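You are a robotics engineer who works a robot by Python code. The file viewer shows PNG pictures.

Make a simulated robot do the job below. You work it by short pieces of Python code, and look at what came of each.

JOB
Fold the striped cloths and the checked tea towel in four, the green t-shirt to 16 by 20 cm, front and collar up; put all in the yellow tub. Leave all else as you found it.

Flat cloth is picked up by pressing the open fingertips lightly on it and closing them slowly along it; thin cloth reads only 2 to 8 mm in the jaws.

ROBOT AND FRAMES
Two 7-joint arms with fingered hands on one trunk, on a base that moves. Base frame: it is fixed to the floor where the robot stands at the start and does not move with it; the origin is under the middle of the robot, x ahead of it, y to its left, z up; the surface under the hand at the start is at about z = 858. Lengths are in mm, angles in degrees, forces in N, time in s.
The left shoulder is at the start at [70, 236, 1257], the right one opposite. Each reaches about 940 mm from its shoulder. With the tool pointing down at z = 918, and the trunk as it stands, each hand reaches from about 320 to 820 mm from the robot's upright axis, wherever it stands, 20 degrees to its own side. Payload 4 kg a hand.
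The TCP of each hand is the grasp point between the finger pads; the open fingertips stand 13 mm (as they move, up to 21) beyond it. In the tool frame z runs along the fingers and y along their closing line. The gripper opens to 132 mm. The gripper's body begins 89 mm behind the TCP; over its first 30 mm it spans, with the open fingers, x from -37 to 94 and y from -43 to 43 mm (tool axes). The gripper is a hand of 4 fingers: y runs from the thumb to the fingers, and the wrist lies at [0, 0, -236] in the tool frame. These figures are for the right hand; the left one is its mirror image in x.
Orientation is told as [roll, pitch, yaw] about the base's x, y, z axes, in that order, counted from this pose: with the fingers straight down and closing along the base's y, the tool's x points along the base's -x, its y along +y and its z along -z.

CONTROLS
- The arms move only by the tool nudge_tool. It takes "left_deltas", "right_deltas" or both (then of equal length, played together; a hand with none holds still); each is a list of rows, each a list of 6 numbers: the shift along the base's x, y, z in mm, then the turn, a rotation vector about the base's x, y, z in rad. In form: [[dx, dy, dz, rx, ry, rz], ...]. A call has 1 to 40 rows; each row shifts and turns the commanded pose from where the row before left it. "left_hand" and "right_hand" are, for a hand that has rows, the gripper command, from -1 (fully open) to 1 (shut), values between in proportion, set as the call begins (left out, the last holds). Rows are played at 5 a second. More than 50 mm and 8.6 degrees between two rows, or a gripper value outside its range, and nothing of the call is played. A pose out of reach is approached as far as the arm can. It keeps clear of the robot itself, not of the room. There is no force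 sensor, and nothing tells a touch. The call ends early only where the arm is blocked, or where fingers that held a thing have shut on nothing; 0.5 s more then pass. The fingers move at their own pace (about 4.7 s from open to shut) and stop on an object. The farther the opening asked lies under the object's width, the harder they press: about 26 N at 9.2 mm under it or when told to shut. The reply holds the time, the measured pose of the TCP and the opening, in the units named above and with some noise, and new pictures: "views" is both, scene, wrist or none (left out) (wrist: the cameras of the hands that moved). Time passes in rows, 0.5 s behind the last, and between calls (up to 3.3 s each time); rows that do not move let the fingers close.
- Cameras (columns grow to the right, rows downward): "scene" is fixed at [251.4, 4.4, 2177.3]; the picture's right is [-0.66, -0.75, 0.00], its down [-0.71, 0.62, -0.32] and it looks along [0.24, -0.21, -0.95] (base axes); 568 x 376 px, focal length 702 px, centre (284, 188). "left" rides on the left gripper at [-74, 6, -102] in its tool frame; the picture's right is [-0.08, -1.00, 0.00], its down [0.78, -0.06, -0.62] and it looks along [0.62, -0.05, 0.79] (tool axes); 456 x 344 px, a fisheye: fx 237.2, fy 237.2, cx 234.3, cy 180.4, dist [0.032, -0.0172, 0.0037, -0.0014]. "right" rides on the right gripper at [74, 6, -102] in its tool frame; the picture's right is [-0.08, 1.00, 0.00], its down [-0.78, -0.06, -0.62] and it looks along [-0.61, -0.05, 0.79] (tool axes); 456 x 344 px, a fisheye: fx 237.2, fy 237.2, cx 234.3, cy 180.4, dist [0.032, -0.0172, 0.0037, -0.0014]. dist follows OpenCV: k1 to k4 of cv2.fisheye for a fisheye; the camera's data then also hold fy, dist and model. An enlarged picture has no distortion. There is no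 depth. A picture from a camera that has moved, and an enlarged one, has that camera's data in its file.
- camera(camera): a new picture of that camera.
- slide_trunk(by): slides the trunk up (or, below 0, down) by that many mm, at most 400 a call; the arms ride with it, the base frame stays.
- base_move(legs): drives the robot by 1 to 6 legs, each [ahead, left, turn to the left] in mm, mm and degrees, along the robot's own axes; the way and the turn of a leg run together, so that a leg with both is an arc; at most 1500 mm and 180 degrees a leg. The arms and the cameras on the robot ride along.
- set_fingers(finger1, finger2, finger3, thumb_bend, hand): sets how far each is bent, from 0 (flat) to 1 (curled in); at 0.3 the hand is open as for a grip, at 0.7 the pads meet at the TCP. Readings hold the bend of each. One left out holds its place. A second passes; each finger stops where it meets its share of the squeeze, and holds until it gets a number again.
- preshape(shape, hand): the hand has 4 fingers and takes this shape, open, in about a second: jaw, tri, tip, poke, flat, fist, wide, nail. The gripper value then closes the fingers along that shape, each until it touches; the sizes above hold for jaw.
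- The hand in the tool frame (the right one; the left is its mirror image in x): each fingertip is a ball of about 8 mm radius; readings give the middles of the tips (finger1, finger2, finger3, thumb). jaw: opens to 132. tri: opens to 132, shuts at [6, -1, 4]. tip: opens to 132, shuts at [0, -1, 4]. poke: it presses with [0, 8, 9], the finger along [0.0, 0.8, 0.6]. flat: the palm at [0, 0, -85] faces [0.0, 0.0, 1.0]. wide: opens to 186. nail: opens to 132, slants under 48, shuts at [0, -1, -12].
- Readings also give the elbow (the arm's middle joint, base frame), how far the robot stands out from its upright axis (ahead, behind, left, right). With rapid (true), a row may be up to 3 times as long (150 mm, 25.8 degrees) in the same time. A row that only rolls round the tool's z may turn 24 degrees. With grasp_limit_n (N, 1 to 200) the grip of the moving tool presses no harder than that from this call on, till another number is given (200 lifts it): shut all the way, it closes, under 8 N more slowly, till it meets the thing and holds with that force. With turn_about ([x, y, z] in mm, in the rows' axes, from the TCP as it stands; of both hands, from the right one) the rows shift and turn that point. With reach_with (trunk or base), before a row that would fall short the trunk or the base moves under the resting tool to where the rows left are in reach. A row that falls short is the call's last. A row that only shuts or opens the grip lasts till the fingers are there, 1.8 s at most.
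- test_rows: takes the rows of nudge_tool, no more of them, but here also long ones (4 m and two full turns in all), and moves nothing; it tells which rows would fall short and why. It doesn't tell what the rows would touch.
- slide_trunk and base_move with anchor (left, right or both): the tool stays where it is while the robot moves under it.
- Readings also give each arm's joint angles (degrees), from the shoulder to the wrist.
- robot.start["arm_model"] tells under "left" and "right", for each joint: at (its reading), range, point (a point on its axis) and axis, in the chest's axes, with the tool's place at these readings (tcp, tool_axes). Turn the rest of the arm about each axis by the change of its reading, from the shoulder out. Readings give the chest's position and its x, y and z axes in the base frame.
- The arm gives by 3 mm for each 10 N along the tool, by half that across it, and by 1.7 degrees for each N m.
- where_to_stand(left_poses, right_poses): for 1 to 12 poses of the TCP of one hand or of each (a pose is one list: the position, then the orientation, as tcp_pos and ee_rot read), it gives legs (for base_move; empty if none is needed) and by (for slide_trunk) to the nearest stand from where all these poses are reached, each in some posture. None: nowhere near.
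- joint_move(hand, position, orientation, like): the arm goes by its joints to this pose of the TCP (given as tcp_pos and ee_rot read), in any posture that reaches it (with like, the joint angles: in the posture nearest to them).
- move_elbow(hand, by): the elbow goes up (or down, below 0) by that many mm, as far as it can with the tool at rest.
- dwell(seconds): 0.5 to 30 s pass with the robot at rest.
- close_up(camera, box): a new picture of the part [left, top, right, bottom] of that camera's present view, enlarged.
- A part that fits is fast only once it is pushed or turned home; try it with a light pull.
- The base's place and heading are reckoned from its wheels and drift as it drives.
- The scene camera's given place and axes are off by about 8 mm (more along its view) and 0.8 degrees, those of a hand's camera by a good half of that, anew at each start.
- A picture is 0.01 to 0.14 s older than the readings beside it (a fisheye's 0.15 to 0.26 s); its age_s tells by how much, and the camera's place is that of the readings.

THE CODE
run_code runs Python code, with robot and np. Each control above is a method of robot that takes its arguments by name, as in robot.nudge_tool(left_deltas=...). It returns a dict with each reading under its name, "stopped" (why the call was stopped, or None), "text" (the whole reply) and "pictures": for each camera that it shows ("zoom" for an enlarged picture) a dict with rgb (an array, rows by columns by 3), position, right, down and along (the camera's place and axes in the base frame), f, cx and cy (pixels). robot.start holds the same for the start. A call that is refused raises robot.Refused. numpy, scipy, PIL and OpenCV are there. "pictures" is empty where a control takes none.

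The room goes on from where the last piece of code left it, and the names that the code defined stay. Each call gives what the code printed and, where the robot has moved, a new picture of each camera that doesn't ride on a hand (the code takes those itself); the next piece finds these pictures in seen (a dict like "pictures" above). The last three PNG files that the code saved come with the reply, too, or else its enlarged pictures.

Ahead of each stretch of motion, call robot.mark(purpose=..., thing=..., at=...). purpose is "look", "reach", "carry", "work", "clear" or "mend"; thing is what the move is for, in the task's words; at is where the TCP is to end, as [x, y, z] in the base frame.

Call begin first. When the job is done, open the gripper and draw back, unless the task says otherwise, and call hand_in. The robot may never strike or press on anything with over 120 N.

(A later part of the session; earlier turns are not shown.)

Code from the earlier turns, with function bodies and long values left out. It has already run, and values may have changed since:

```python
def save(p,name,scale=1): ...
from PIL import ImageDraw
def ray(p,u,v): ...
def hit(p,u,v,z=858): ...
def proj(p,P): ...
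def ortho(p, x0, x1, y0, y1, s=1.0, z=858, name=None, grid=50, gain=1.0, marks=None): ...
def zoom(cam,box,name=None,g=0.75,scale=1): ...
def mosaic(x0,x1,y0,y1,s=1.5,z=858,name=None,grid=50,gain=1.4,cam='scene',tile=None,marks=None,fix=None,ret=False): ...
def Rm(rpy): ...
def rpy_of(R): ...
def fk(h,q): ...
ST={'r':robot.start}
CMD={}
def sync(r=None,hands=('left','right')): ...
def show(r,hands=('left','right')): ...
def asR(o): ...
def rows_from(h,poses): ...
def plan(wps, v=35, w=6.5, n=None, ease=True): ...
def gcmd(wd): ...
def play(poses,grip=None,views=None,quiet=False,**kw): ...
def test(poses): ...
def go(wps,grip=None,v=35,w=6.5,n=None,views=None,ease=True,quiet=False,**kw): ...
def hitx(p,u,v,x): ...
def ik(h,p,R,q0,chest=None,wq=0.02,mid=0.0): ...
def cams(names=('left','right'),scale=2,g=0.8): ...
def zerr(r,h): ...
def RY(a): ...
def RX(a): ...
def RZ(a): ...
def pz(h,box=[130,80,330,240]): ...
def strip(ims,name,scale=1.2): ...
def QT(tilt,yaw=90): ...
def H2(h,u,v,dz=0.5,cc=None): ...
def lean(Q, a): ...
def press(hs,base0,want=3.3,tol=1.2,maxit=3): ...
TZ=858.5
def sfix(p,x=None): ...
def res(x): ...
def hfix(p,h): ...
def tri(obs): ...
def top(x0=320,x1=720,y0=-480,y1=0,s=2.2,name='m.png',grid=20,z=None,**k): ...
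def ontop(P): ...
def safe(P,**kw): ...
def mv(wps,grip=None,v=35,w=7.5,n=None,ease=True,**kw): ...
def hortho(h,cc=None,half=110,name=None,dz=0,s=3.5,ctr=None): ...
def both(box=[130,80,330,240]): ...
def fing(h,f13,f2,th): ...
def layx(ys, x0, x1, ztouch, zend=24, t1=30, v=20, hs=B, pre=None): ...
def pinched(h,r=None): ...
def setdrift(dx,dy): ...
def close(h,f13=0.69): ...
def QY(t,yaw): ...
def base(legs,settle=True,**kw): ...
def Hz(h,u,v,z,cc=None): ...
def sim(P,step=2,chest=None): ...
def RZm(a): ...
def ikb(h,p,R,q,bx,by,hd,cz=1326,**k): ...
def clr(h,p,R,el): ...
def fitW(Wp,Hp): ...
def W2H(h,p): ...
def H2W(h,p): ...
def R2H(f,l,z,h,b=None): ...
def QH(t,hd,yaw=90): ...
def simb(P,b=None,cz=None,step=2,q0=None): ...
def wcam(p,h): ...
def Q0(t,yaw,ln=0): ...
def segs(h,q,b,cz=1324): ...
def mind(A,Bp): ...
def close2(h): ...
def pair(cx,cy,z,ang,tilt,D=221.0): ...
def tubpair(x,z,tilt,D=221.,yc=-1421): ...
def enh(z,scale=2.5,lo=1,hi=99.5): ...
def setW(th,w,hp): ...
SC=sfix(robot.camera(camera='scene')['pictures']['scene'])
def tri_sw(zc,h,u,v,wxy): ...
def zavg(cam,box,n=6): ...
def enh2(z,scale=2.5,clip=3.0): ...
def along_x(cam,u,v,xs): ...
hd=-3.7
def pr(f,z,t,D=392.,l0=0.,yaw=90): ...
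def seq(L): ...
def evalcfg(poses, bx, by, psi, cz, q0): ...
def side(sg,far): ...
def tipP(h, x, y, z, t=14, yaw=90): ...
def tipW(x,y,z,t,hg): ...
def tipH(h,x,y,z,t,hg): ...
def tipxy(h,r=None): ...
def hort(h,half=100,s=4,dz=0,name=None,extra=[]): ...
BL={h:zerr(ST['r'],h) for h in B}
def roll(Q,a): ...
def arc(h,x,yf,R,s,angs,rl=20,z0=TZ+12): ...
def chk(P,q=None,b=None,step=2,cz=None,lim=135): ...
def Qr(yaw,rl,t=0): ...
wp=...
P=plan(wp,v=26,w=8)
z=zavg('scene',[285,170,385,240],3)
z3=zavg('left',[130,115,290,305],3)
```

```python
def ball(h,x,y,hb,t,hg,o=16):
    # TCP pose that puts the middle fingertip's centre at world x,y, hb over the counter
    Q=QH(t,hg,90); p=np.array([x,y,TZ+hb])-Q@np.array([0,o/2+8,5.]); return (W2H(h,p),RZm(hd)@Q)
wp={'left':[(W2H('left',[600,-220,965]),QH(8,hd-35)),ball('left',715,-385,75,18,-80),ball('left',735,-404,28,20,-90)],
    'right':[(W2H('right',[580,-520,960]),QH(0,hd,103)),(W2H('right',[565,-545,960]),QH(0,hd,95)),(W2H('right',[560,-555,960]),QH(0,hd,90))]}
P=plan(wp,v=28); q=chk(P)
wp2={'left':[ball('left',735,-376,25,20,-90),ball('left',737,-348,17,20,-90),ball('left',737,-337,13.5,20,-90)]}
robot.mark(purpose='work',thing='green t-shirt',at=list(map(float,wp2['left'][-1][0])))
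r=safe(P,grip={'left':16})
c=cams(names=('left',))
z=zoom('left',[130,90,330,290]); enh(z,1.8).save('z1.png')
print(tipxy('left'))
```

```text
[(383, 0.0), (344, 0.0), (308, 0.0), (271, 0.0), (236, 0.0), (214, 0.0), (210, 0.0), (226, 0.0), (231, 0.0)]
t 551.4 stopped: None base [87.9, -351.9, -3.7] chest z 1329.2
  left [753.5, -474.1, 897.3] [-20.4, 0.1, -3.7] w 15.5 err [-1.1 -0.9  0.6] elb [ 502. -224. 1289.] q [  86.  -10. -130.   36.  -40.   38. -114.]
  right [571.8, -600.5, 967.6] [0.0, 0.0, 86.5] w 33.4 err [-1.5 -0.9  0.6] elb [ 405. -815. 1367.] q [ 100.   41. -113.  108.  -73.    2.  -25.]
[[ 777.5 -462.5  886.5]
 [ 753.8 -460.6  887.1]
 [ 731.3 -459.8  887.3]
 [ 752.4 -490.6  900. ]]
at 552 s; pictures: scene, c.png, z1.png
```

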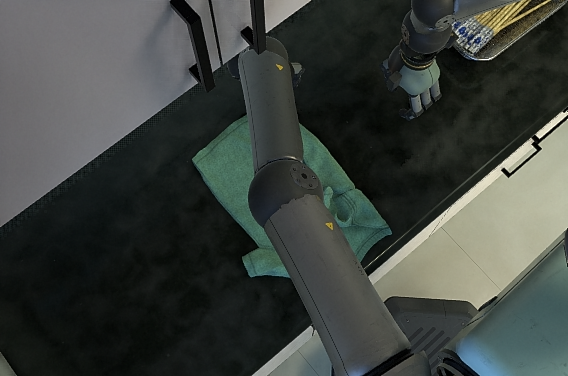

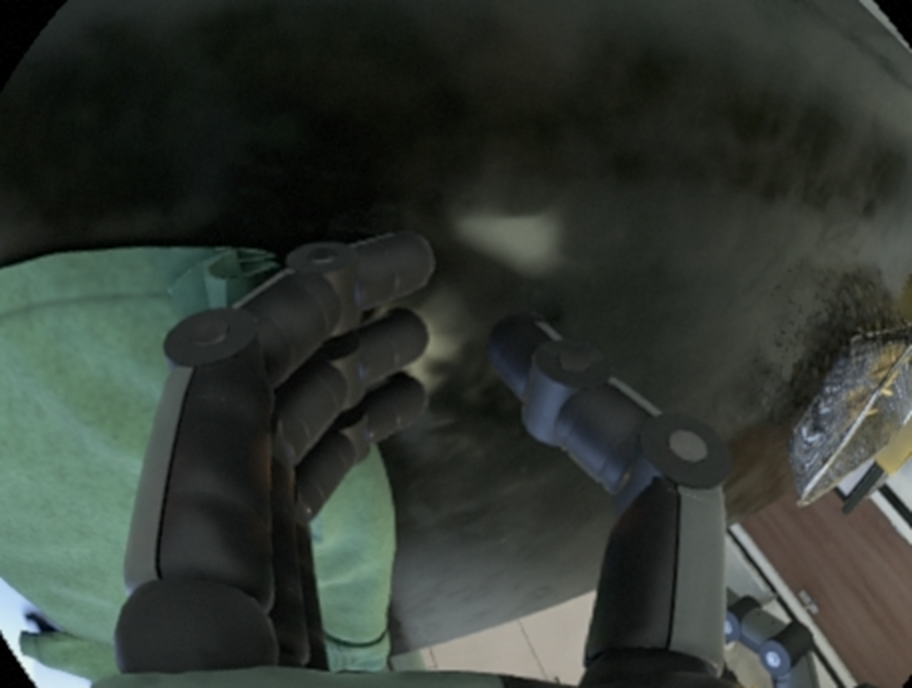

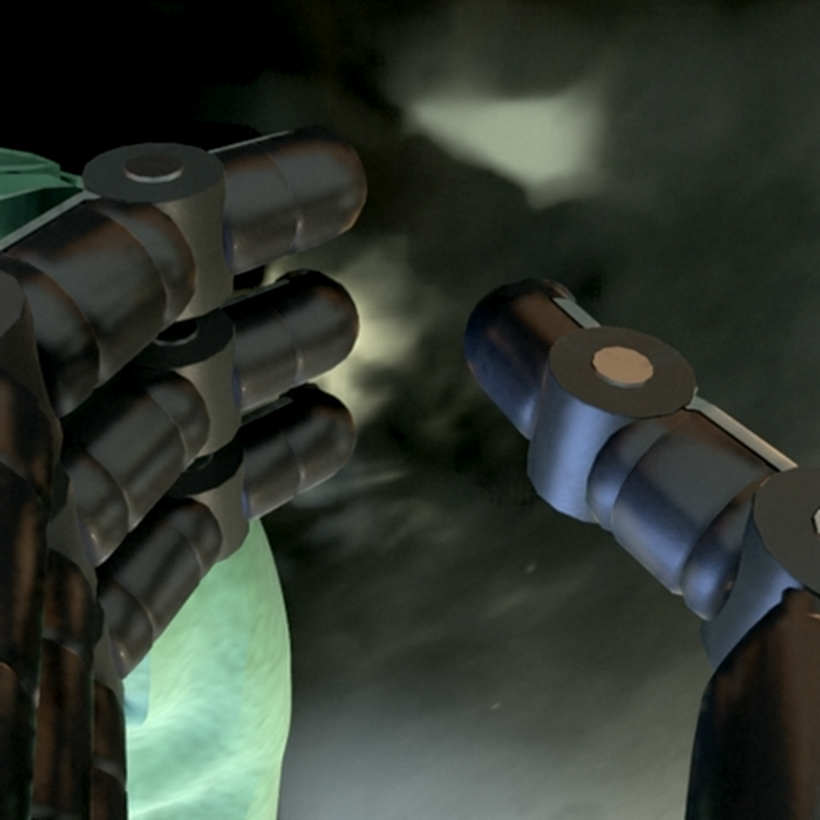

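```python
wp2={'left':[ball('left',735,-384,24,20,-90),ball('left',737,-364,17,20,-90),ball('left',737,-354,13,20,-90)]}
r=mv(wp2,v=8)
print('zerr',zerr(r,'left'))
wp={'left':[ball('left',733,-352,45,20,-90),ball('left',620,-368,85,20,-90),ball('left',512,-385,70,20,-90),ball('left',505,-382,40,20,-90)]}
P=plan(wp,v=26); q=chk(P)
robot.mark(purpose='work',thing='green t-shirt',at=list(map(float,ball('left',505,-292,13.5,20,-90)[0])))
r=safe(P)
c=cams()
top(340,820,-560,-100,2.0,'m.png',20)
```

```text
t 553.6 stopped: None base [87.9, -351.9, -3.7] chest z 1329.3
  left [758.0, -424.1, 882.1] [-20.4, 0.1, -3.7] w 15.5 err [-1.7 -0.7  0.4] elb [ 513. -181. 1290.] q [  87.   -2. -128.   43.  -39.   35. -117.]
zerr 0.4292146028598154
[(264, 0.0), (234, 0.0), (195, 0.0), (170, 0.0), (163, 0.0), (173, 0.0), (179, 0.0)]
t 557.5 stopped: None base [87.9, -351.9, -3.7] chest z 1329.0
  left [525.3, -437.8, 908.4] [-20.3, -0.1, -3.7] w 15.5 err [-1.1 -1.  -0.3] elb [ 518.  -77. 1335.] q [  93.   15. -118.  105.  -42.   -3.  -93.]
at 558 s; pictures: scene, c.png, m.png
```

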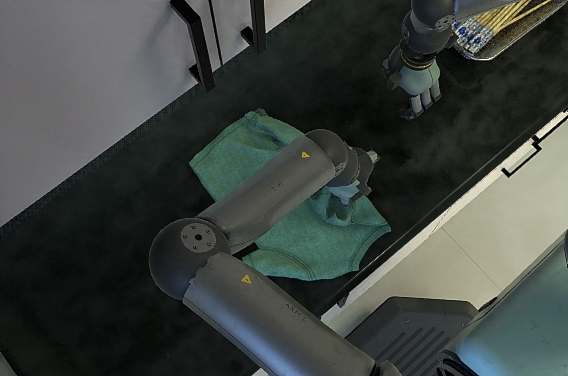

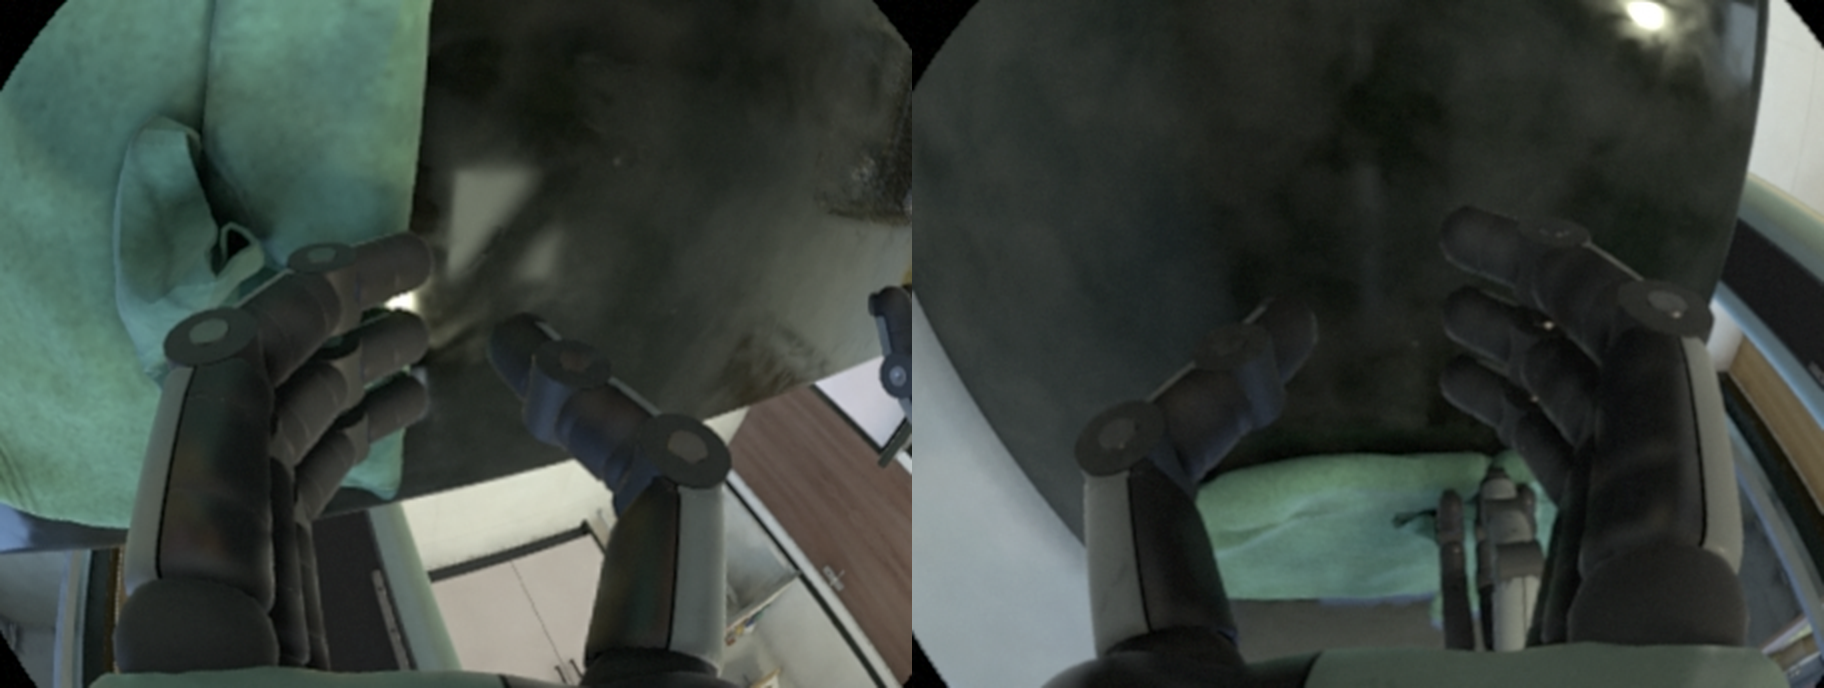

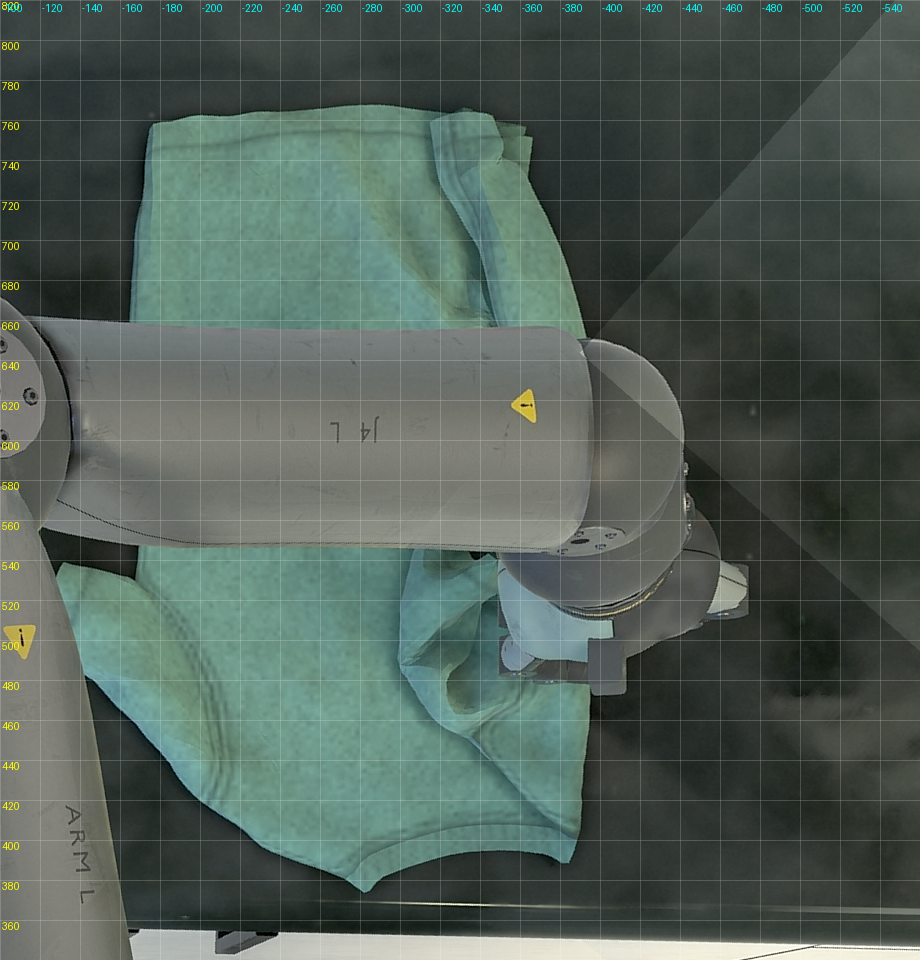

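```python
wp={'left':[ball('left',505,-362,58,22,-90),ball('left',505,-338,45,24,-90),ball('left',505,-336,24,24,-90),ball('left',505,-336,14.5,24,-90)]}
P=plan(wp,v=12); q=chk(P)
robot.mark(purpose='work',thing='green t-shirt',at=list(map(float,wp['left'][-1][0])))
r=safe(P); print('zerr',zerr(r,'left'))
wp={'left':[ball('left',505,-334,45,22,-90),(W2H('left',[512,-240,935]),QH(8,hd-105)),(W2H('left',[516,-136,915]),lean(QH(0,hd,-25),1.5))]}
P=plan(wp,v=24); q=chk(P)
robot.mark(purpose='reach',thing='green t-shirt',at=list(map(float,wp['left'][-1][0])))
r=safe(P,grip={'left':38})
c=cams()
top(340,820,-560,-100,2.0,'m.png',20)
hort('left',dz=3,half=100,s=4); BL['left']=zerr(ST['r'],'left')
```

```text
[(184, 0.0), (202, 0.0), (220, 0.0), (228, 0.0), (230, 0.0)]
t 559.8 stopped: None base [87.9, -351.9, -3.7] chest z 1330.0
  left [528.6, -390.6, 884.2] [-24.0, 0.1, -3.7] w 15.8 err [-0.8 -0.5  0.1] elb [ 506.  -22. 1318.] q [  91.   24. -122.  108.  -36.   -4. -102.]
zerr 0.12448642257425035
[(221, 0.0), (247, 0.0), (301, 0.0), (348, 0.0), (392, 0.0), (411, 0.0)]
t 562.7 stopped: None base [87.9, -351.9, -3.7] chest z 1329.2
  left [552.8, -178.7, 914.7] [1.2, 0.0, -28.9] w 38.0 err [-0.9 -0.1 -0.3] elb [ 473.   50. 1369.] q [ 101.   37. -125.  114.  -62.   -4. -131.]
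at 563 s; pictures: scene, c.png, m.png, o_left.png
```

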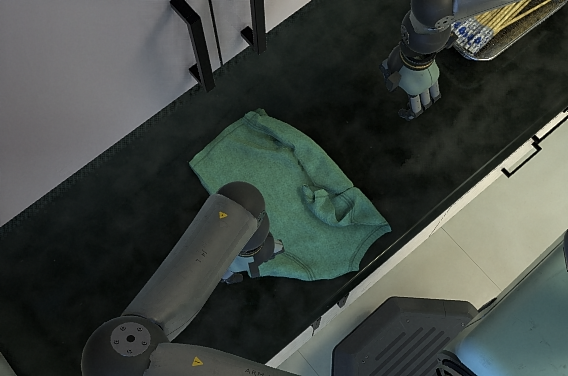

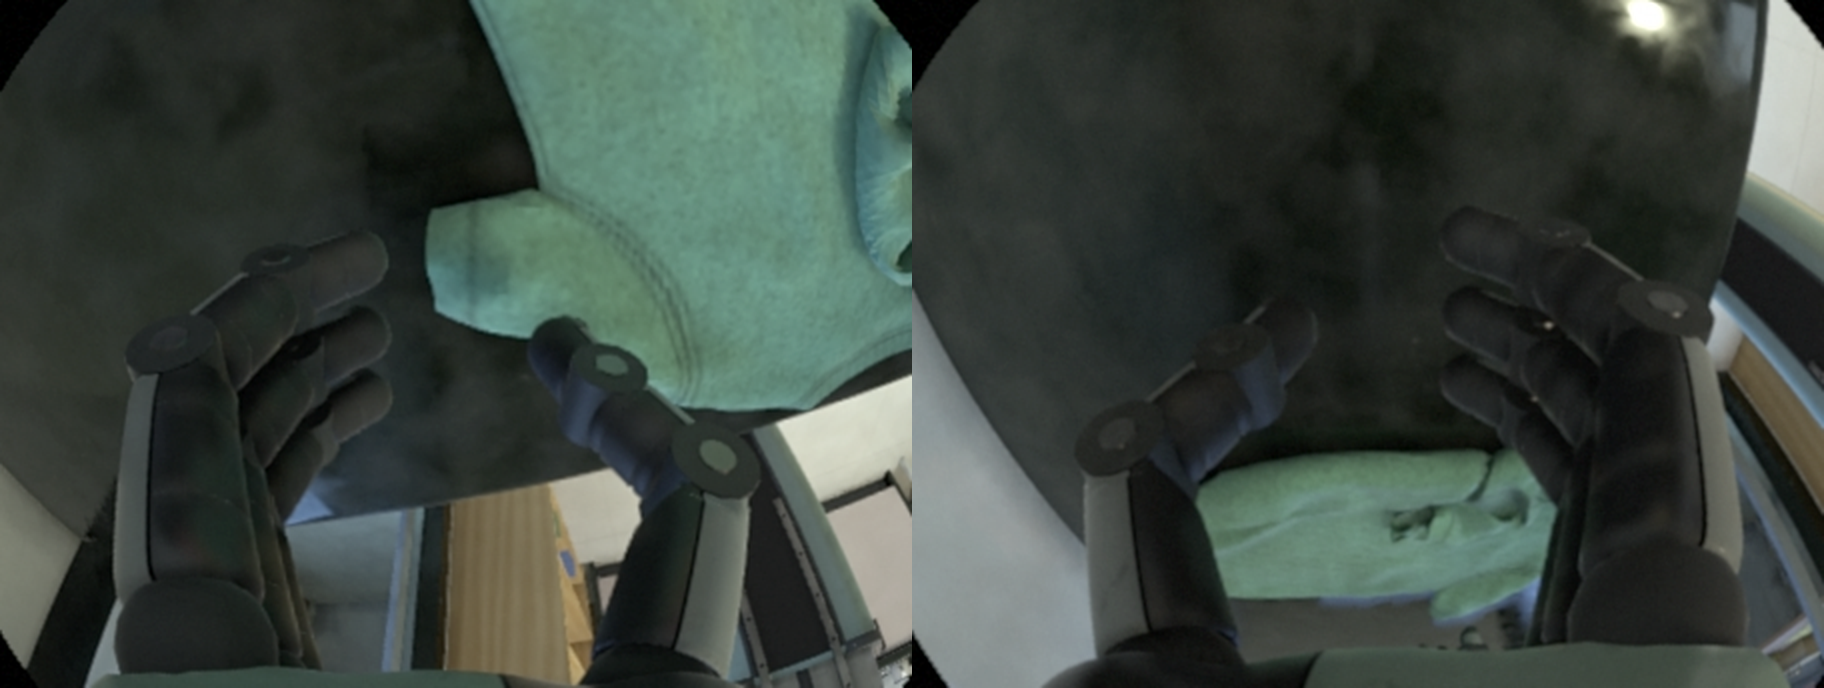

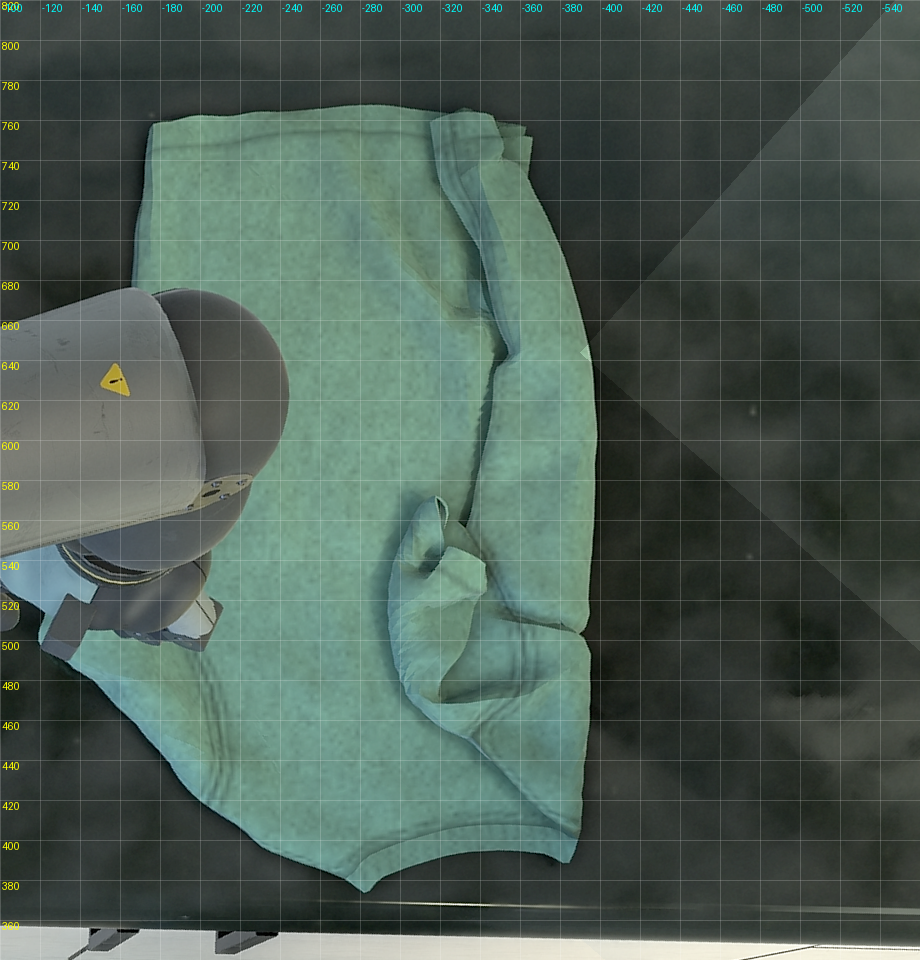

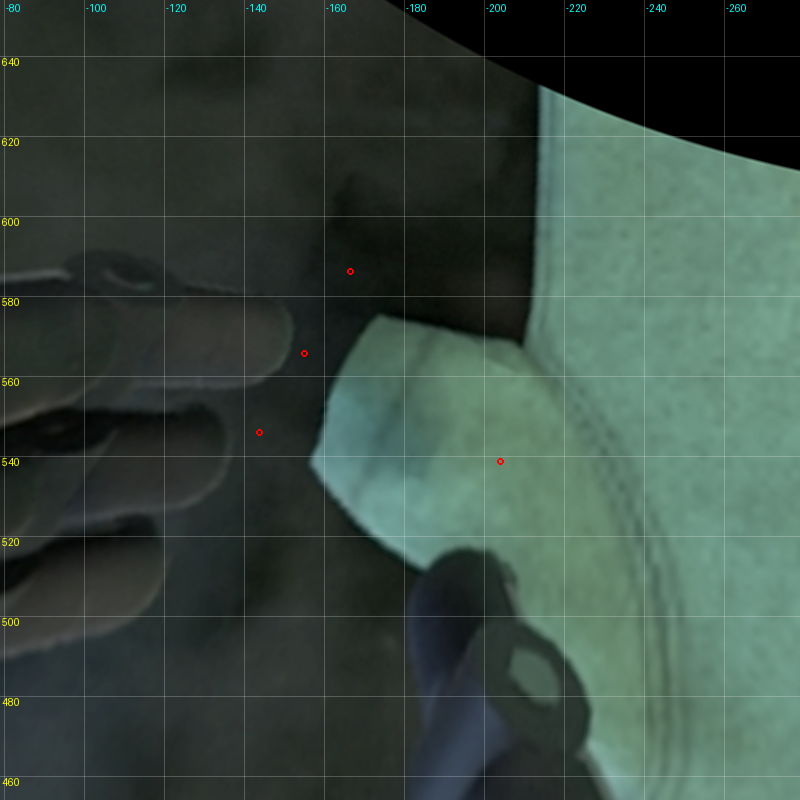

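```python
zr=zavg('right',[225,215,330,300],3); enh(zr,2.2).save('z1.png')
zs=zavg('scene',[285,170,385,240],3); enh(zs,1.7).save('z2.png')
q=wcam(zr,'right')
im=enh(zr,2.2); d=ImageDraw.Draw(im)
for (x,y) in [(545,-340),(570,-318),(470,-320),(510,-296)]:
    o=np.array(SC['position']); 
    for hh in (0,10,20,30,40):
        p=o+(np.array([x,y,TZ])-o)*(1-hh/(o[2]-TZ)); u,v=proj(q,p)*2.2
        d.ellipse([u-2,v-2,u+2,v+2],fill=(255,0,0)); d.text((u+4,v-4),str(hh),fill=(255,0,0))
im.save('z1.png')
```

```text
at 563 s; pictures: z2.png, z1.png
```

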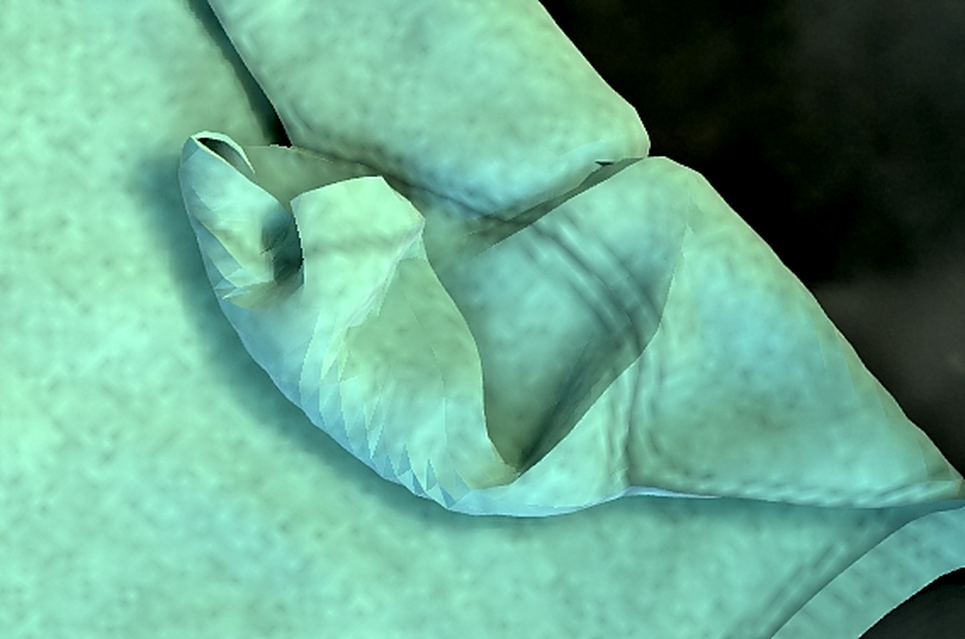

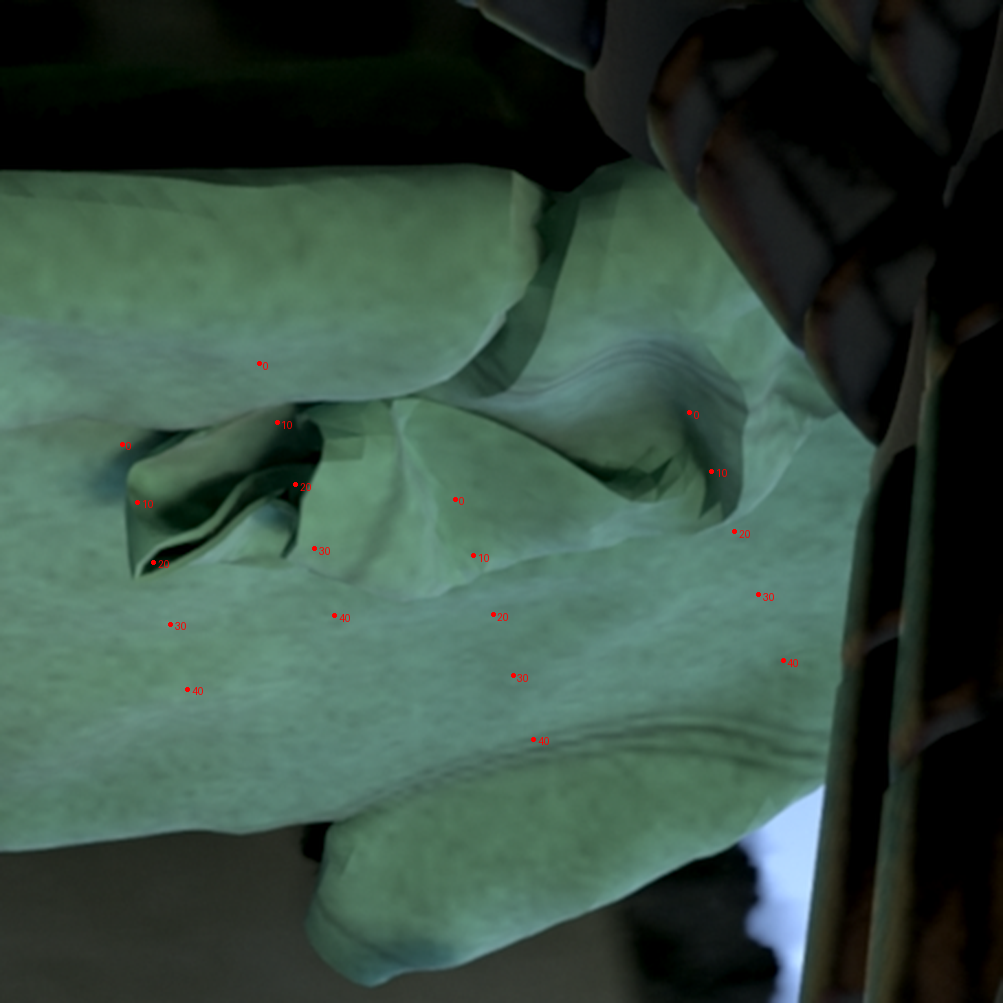

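```python
p=CMD['left'][0]+[0,5,0]; p[2]=871.5
robot.mark(purpose='reach',thing='green t-shirt',at=list(map(float,p)))
r=mv({'left':[(p+[0,0,14],None),(p,None)],'right':[(W2H('right',[570,-600,960]),None),(W2H('right',[580,-625,960]),None)]},v=14)
print(zerr(r,'left')-BL['left'])
fing('left',.64,.64,.64)
close2('left')
print(pinched('left'))
c=cams()
z=zoom('left',[160,90,310,240]); enh(z,1.8).save('z1.png')
top(340,820,-560,-100,2.0,'m.png',20)
```

```text
t 564.6 stopped: None base [87.9, -351.9, -3.7] chest z 1328.4
  left [552.9, -174.9, 874.9] [0.8, -0.1, -28.9] w 38.9 err [-0.8 -1.3  3.4] elb [ 473.   55. 1332.] q [  94.   38. -123.  110.  -61.   -8. -136.]
  right [587.6, -670.7, 968.2] [0.0, -0.2, 86.5] w 33.4 err [-1.3  0.   1.2] elb [ 377. -845. 1367.] q [ 102.   48. -115.  102.  -72.    4.  -37.]
3.699999999999932
left 565.5 None [[-22.9, 17.5, 4.4], [-0.2, 18.0, 5.2], [23.4, 18.0, 5.4], [0.2, -19.6, 2.8]] [0.64, 0.64, 0.64, 0.63] zerr 3.1
left 566.5 None [[-23.2, 12.2, 4.4], [-0.2, 11.4, 5.4], [22.9, 10.6, 5.2], [-0.1, -9.9, 2.4]] [0.68, 0.69, 0.68, 0.69] zerr 2.3
21.51046257057249
at 567 s; pictures: scene, c.png, z1.png, m.png
```

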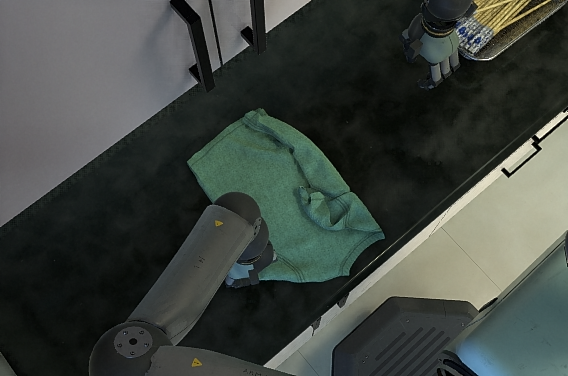

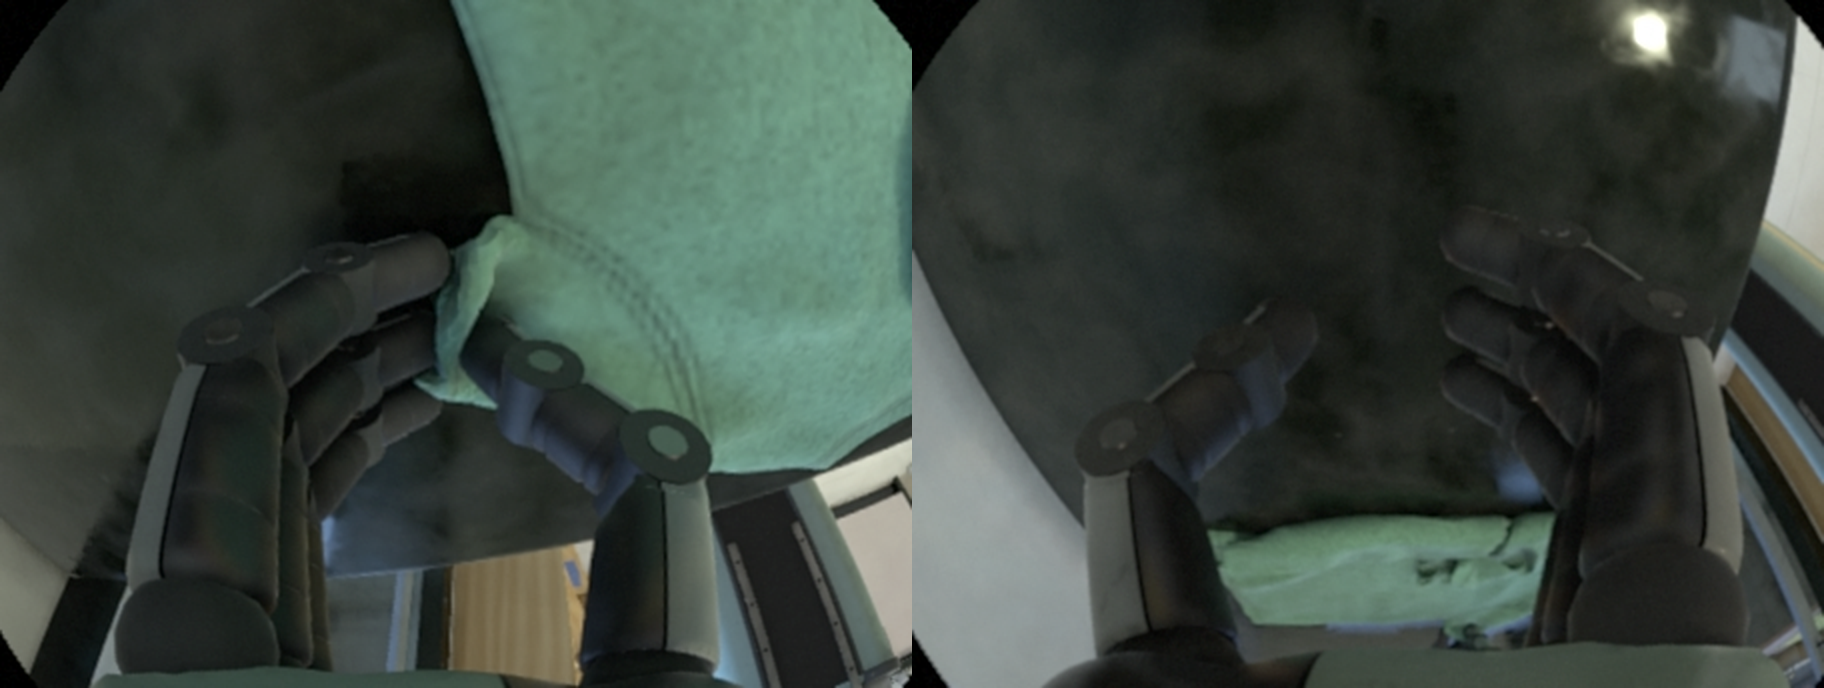

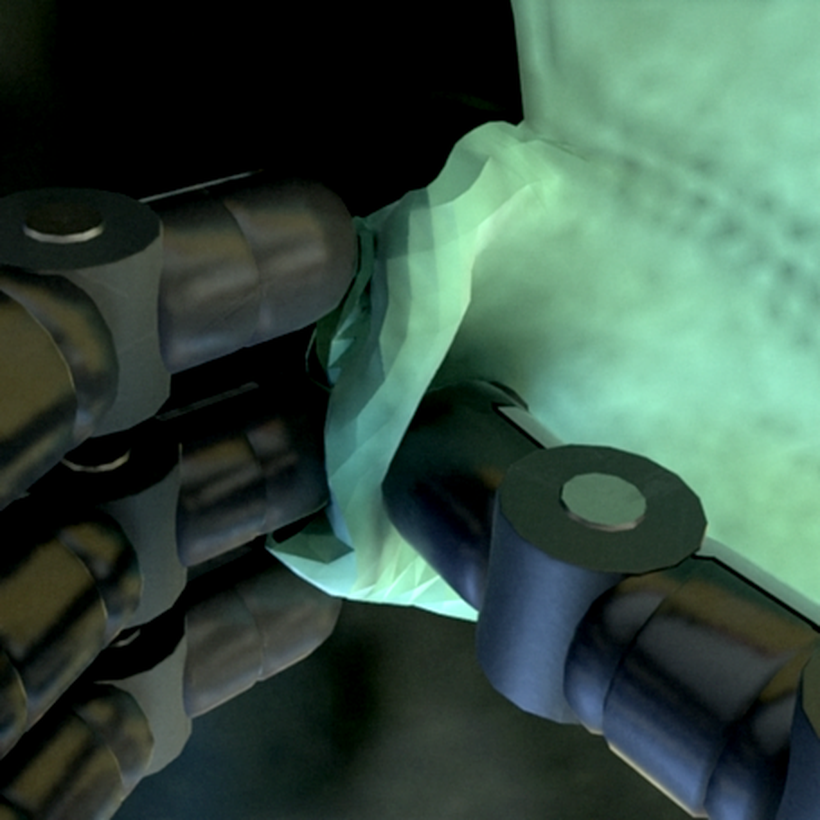

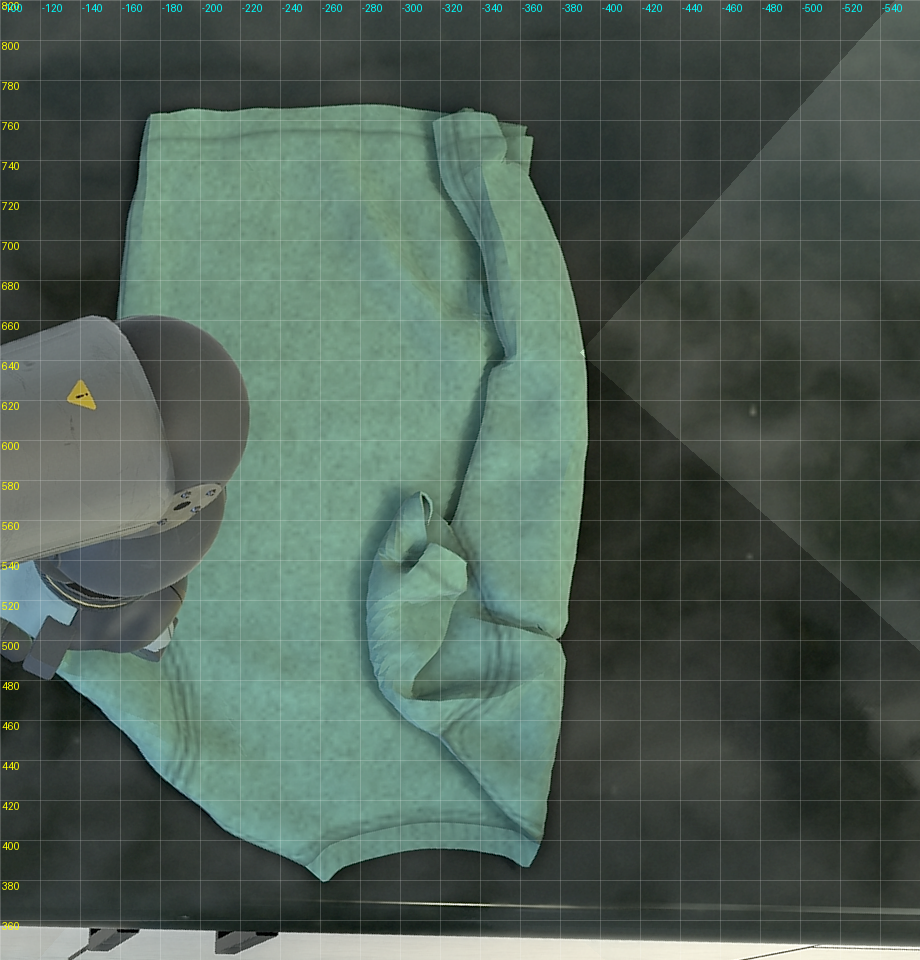

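```python
print(H2W('left',CMD['left'][0]))
wp={'left':[(W2H('left',[515,-150,906]),Qr(-20,3)),(W2H('left',[513,-200,934]),Qr(-10,12)),(W2H('left',[511,-248,924]),Qr(0,22)),(W2H('left',[510,-276,898]),Qr(8,27))]}
P=plan(wp,v=13,w=4.5); chk(P); simb(P,step=4)
robot.mark(purpose='work',thing='green t-shirt',at=list(map(float,wp['left'][-1][0])))
r=safe(P)
c=cams()
top(340,820,-560,-100,2.0,'m.png',20)
hort('left',dz=6,half=130,s=3.3)
```

```text
[ 515.7 -131.   871.5]
[(471, 0.0), (458, 0.0), (415, 0.0), (370, 0.0), (320, 0.0), (272, 0.0), (238, 0.0), (219, 0.0)]
left [ 552 -194  907] [  97   34 -120  111  -67   -5 -124] 0.0 elbW [ 434   69 1347] wtopW [ 514 -170 1236]
left [ 547 -238  934] [  98   20 -117  108  -76   -1 -105] 0.0 elbW [ 464   -6 1361] wtopW [ 512 -260 1257]
left [ 542 -288  925] [  95    3 -117   96  -84    3  -90] 0.0 elbW [ 479 -110 1345] wtopW [ 510 -365 1232]
left [ 539 -318  898] [  93   -9 -123   84  -84    7  -81] 0.0 elbW [ 470 -181 1327] wtopW [ 509 -425 1192]
t 570.2 stopped: None base [87.9, -351.9, -3.7] chest z 1328.9
  left [538.6, -318.8, 898.2] [26.5, -3.6, 3.5] w 15.5 err [-0.3 -0.8  0.2] elb [ 500. -234. 1356.] q [  98.  -11. -129.   88.  -76.   12.  -77.]
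at 571 s; pictures: scene, c.png, m.png, o_left.png
```

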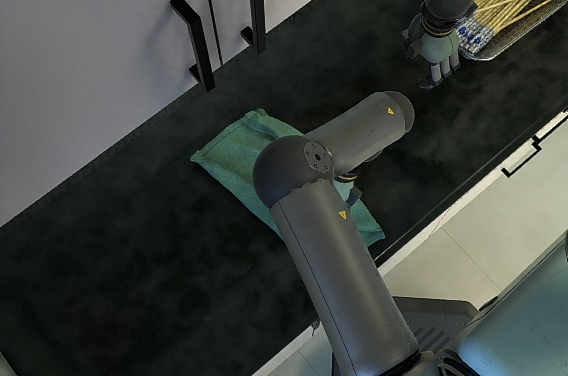

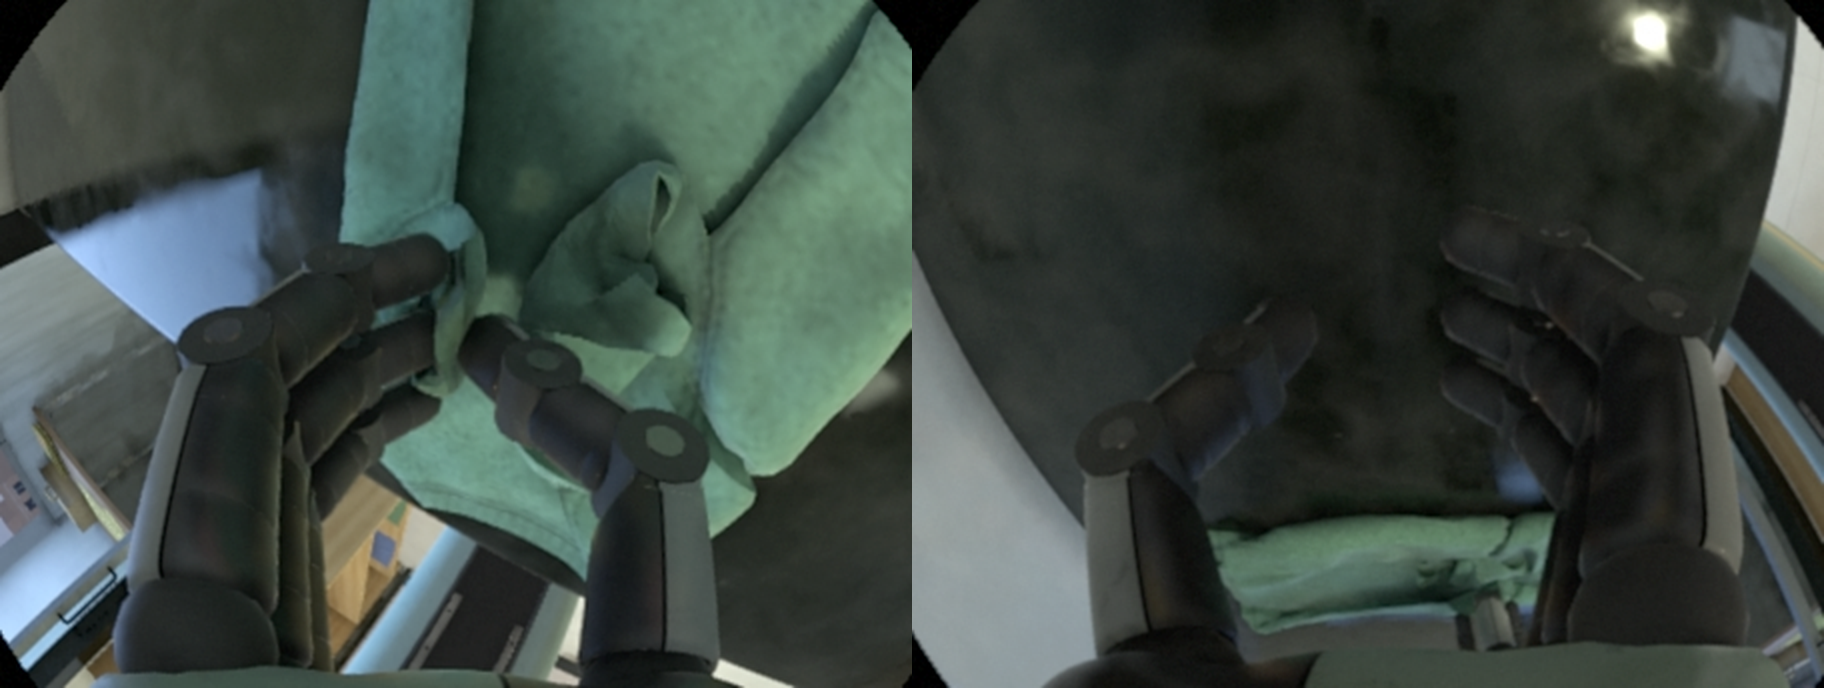

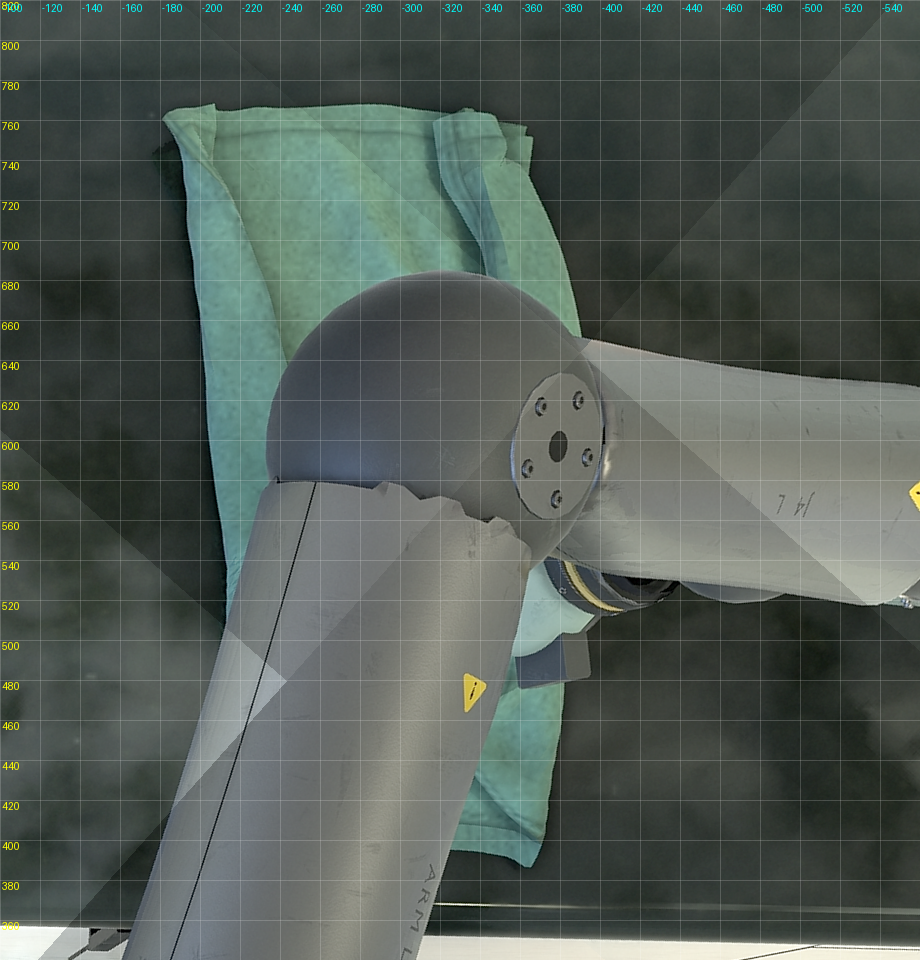

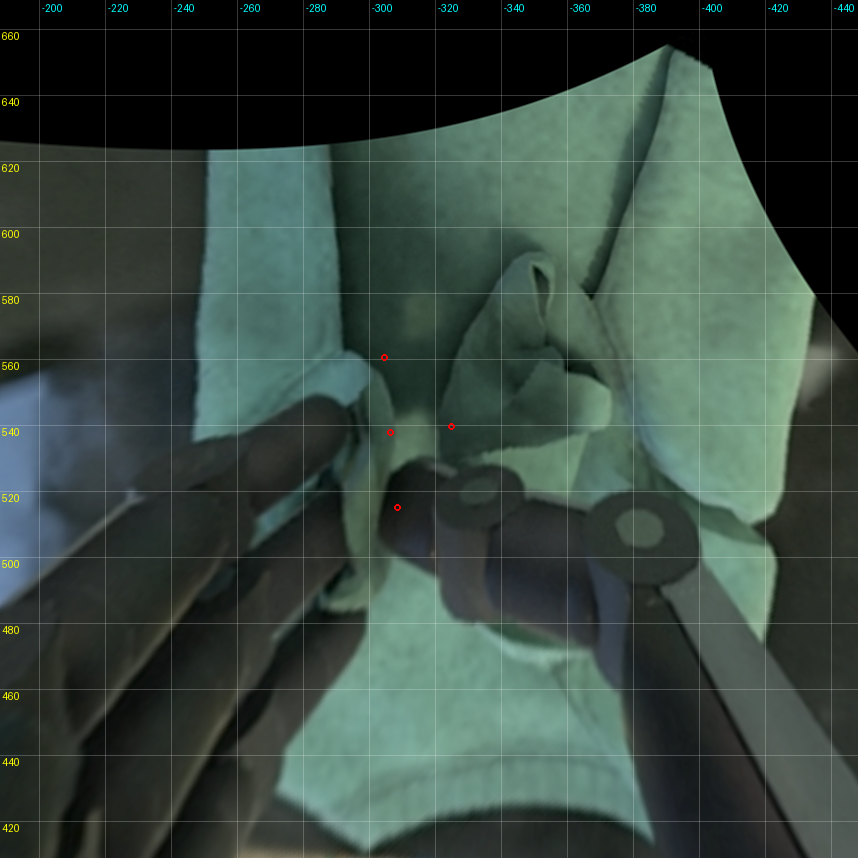

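```python
wp={'left':[(W2H('left',[486,-298,894]),Qr(4,25))]}
P=plan(wp,v=8,w=4.5); chk(P)
robot.mark(purpose='work',thing='green t-shirt',at=list(map(float,wp['left'][-1][0])))
r=safe(P)
c=cams()
top(340,820,-560,-100,2.0,'m.png',20)
hort('left',dz=6,half=130,s=3.3)
```

```text
[(223, 0.0), (223, 0.0), (223, 0.0)]
t 572.0 stopped: None base [87.9, -351.9, -3.7] chest z 1328.8
  left [512.9, -339.6, 893.9] [25.1, -1.6, 0.1] w 15.5 err [-0.7 -1.2 -0.1] elb [ 497. -244. 1353.] q [  97.  -13. -128.   90.  -76.   12.  -77.]
at 572 s; pictures: scene, c.png, m.png, o_left.png
```

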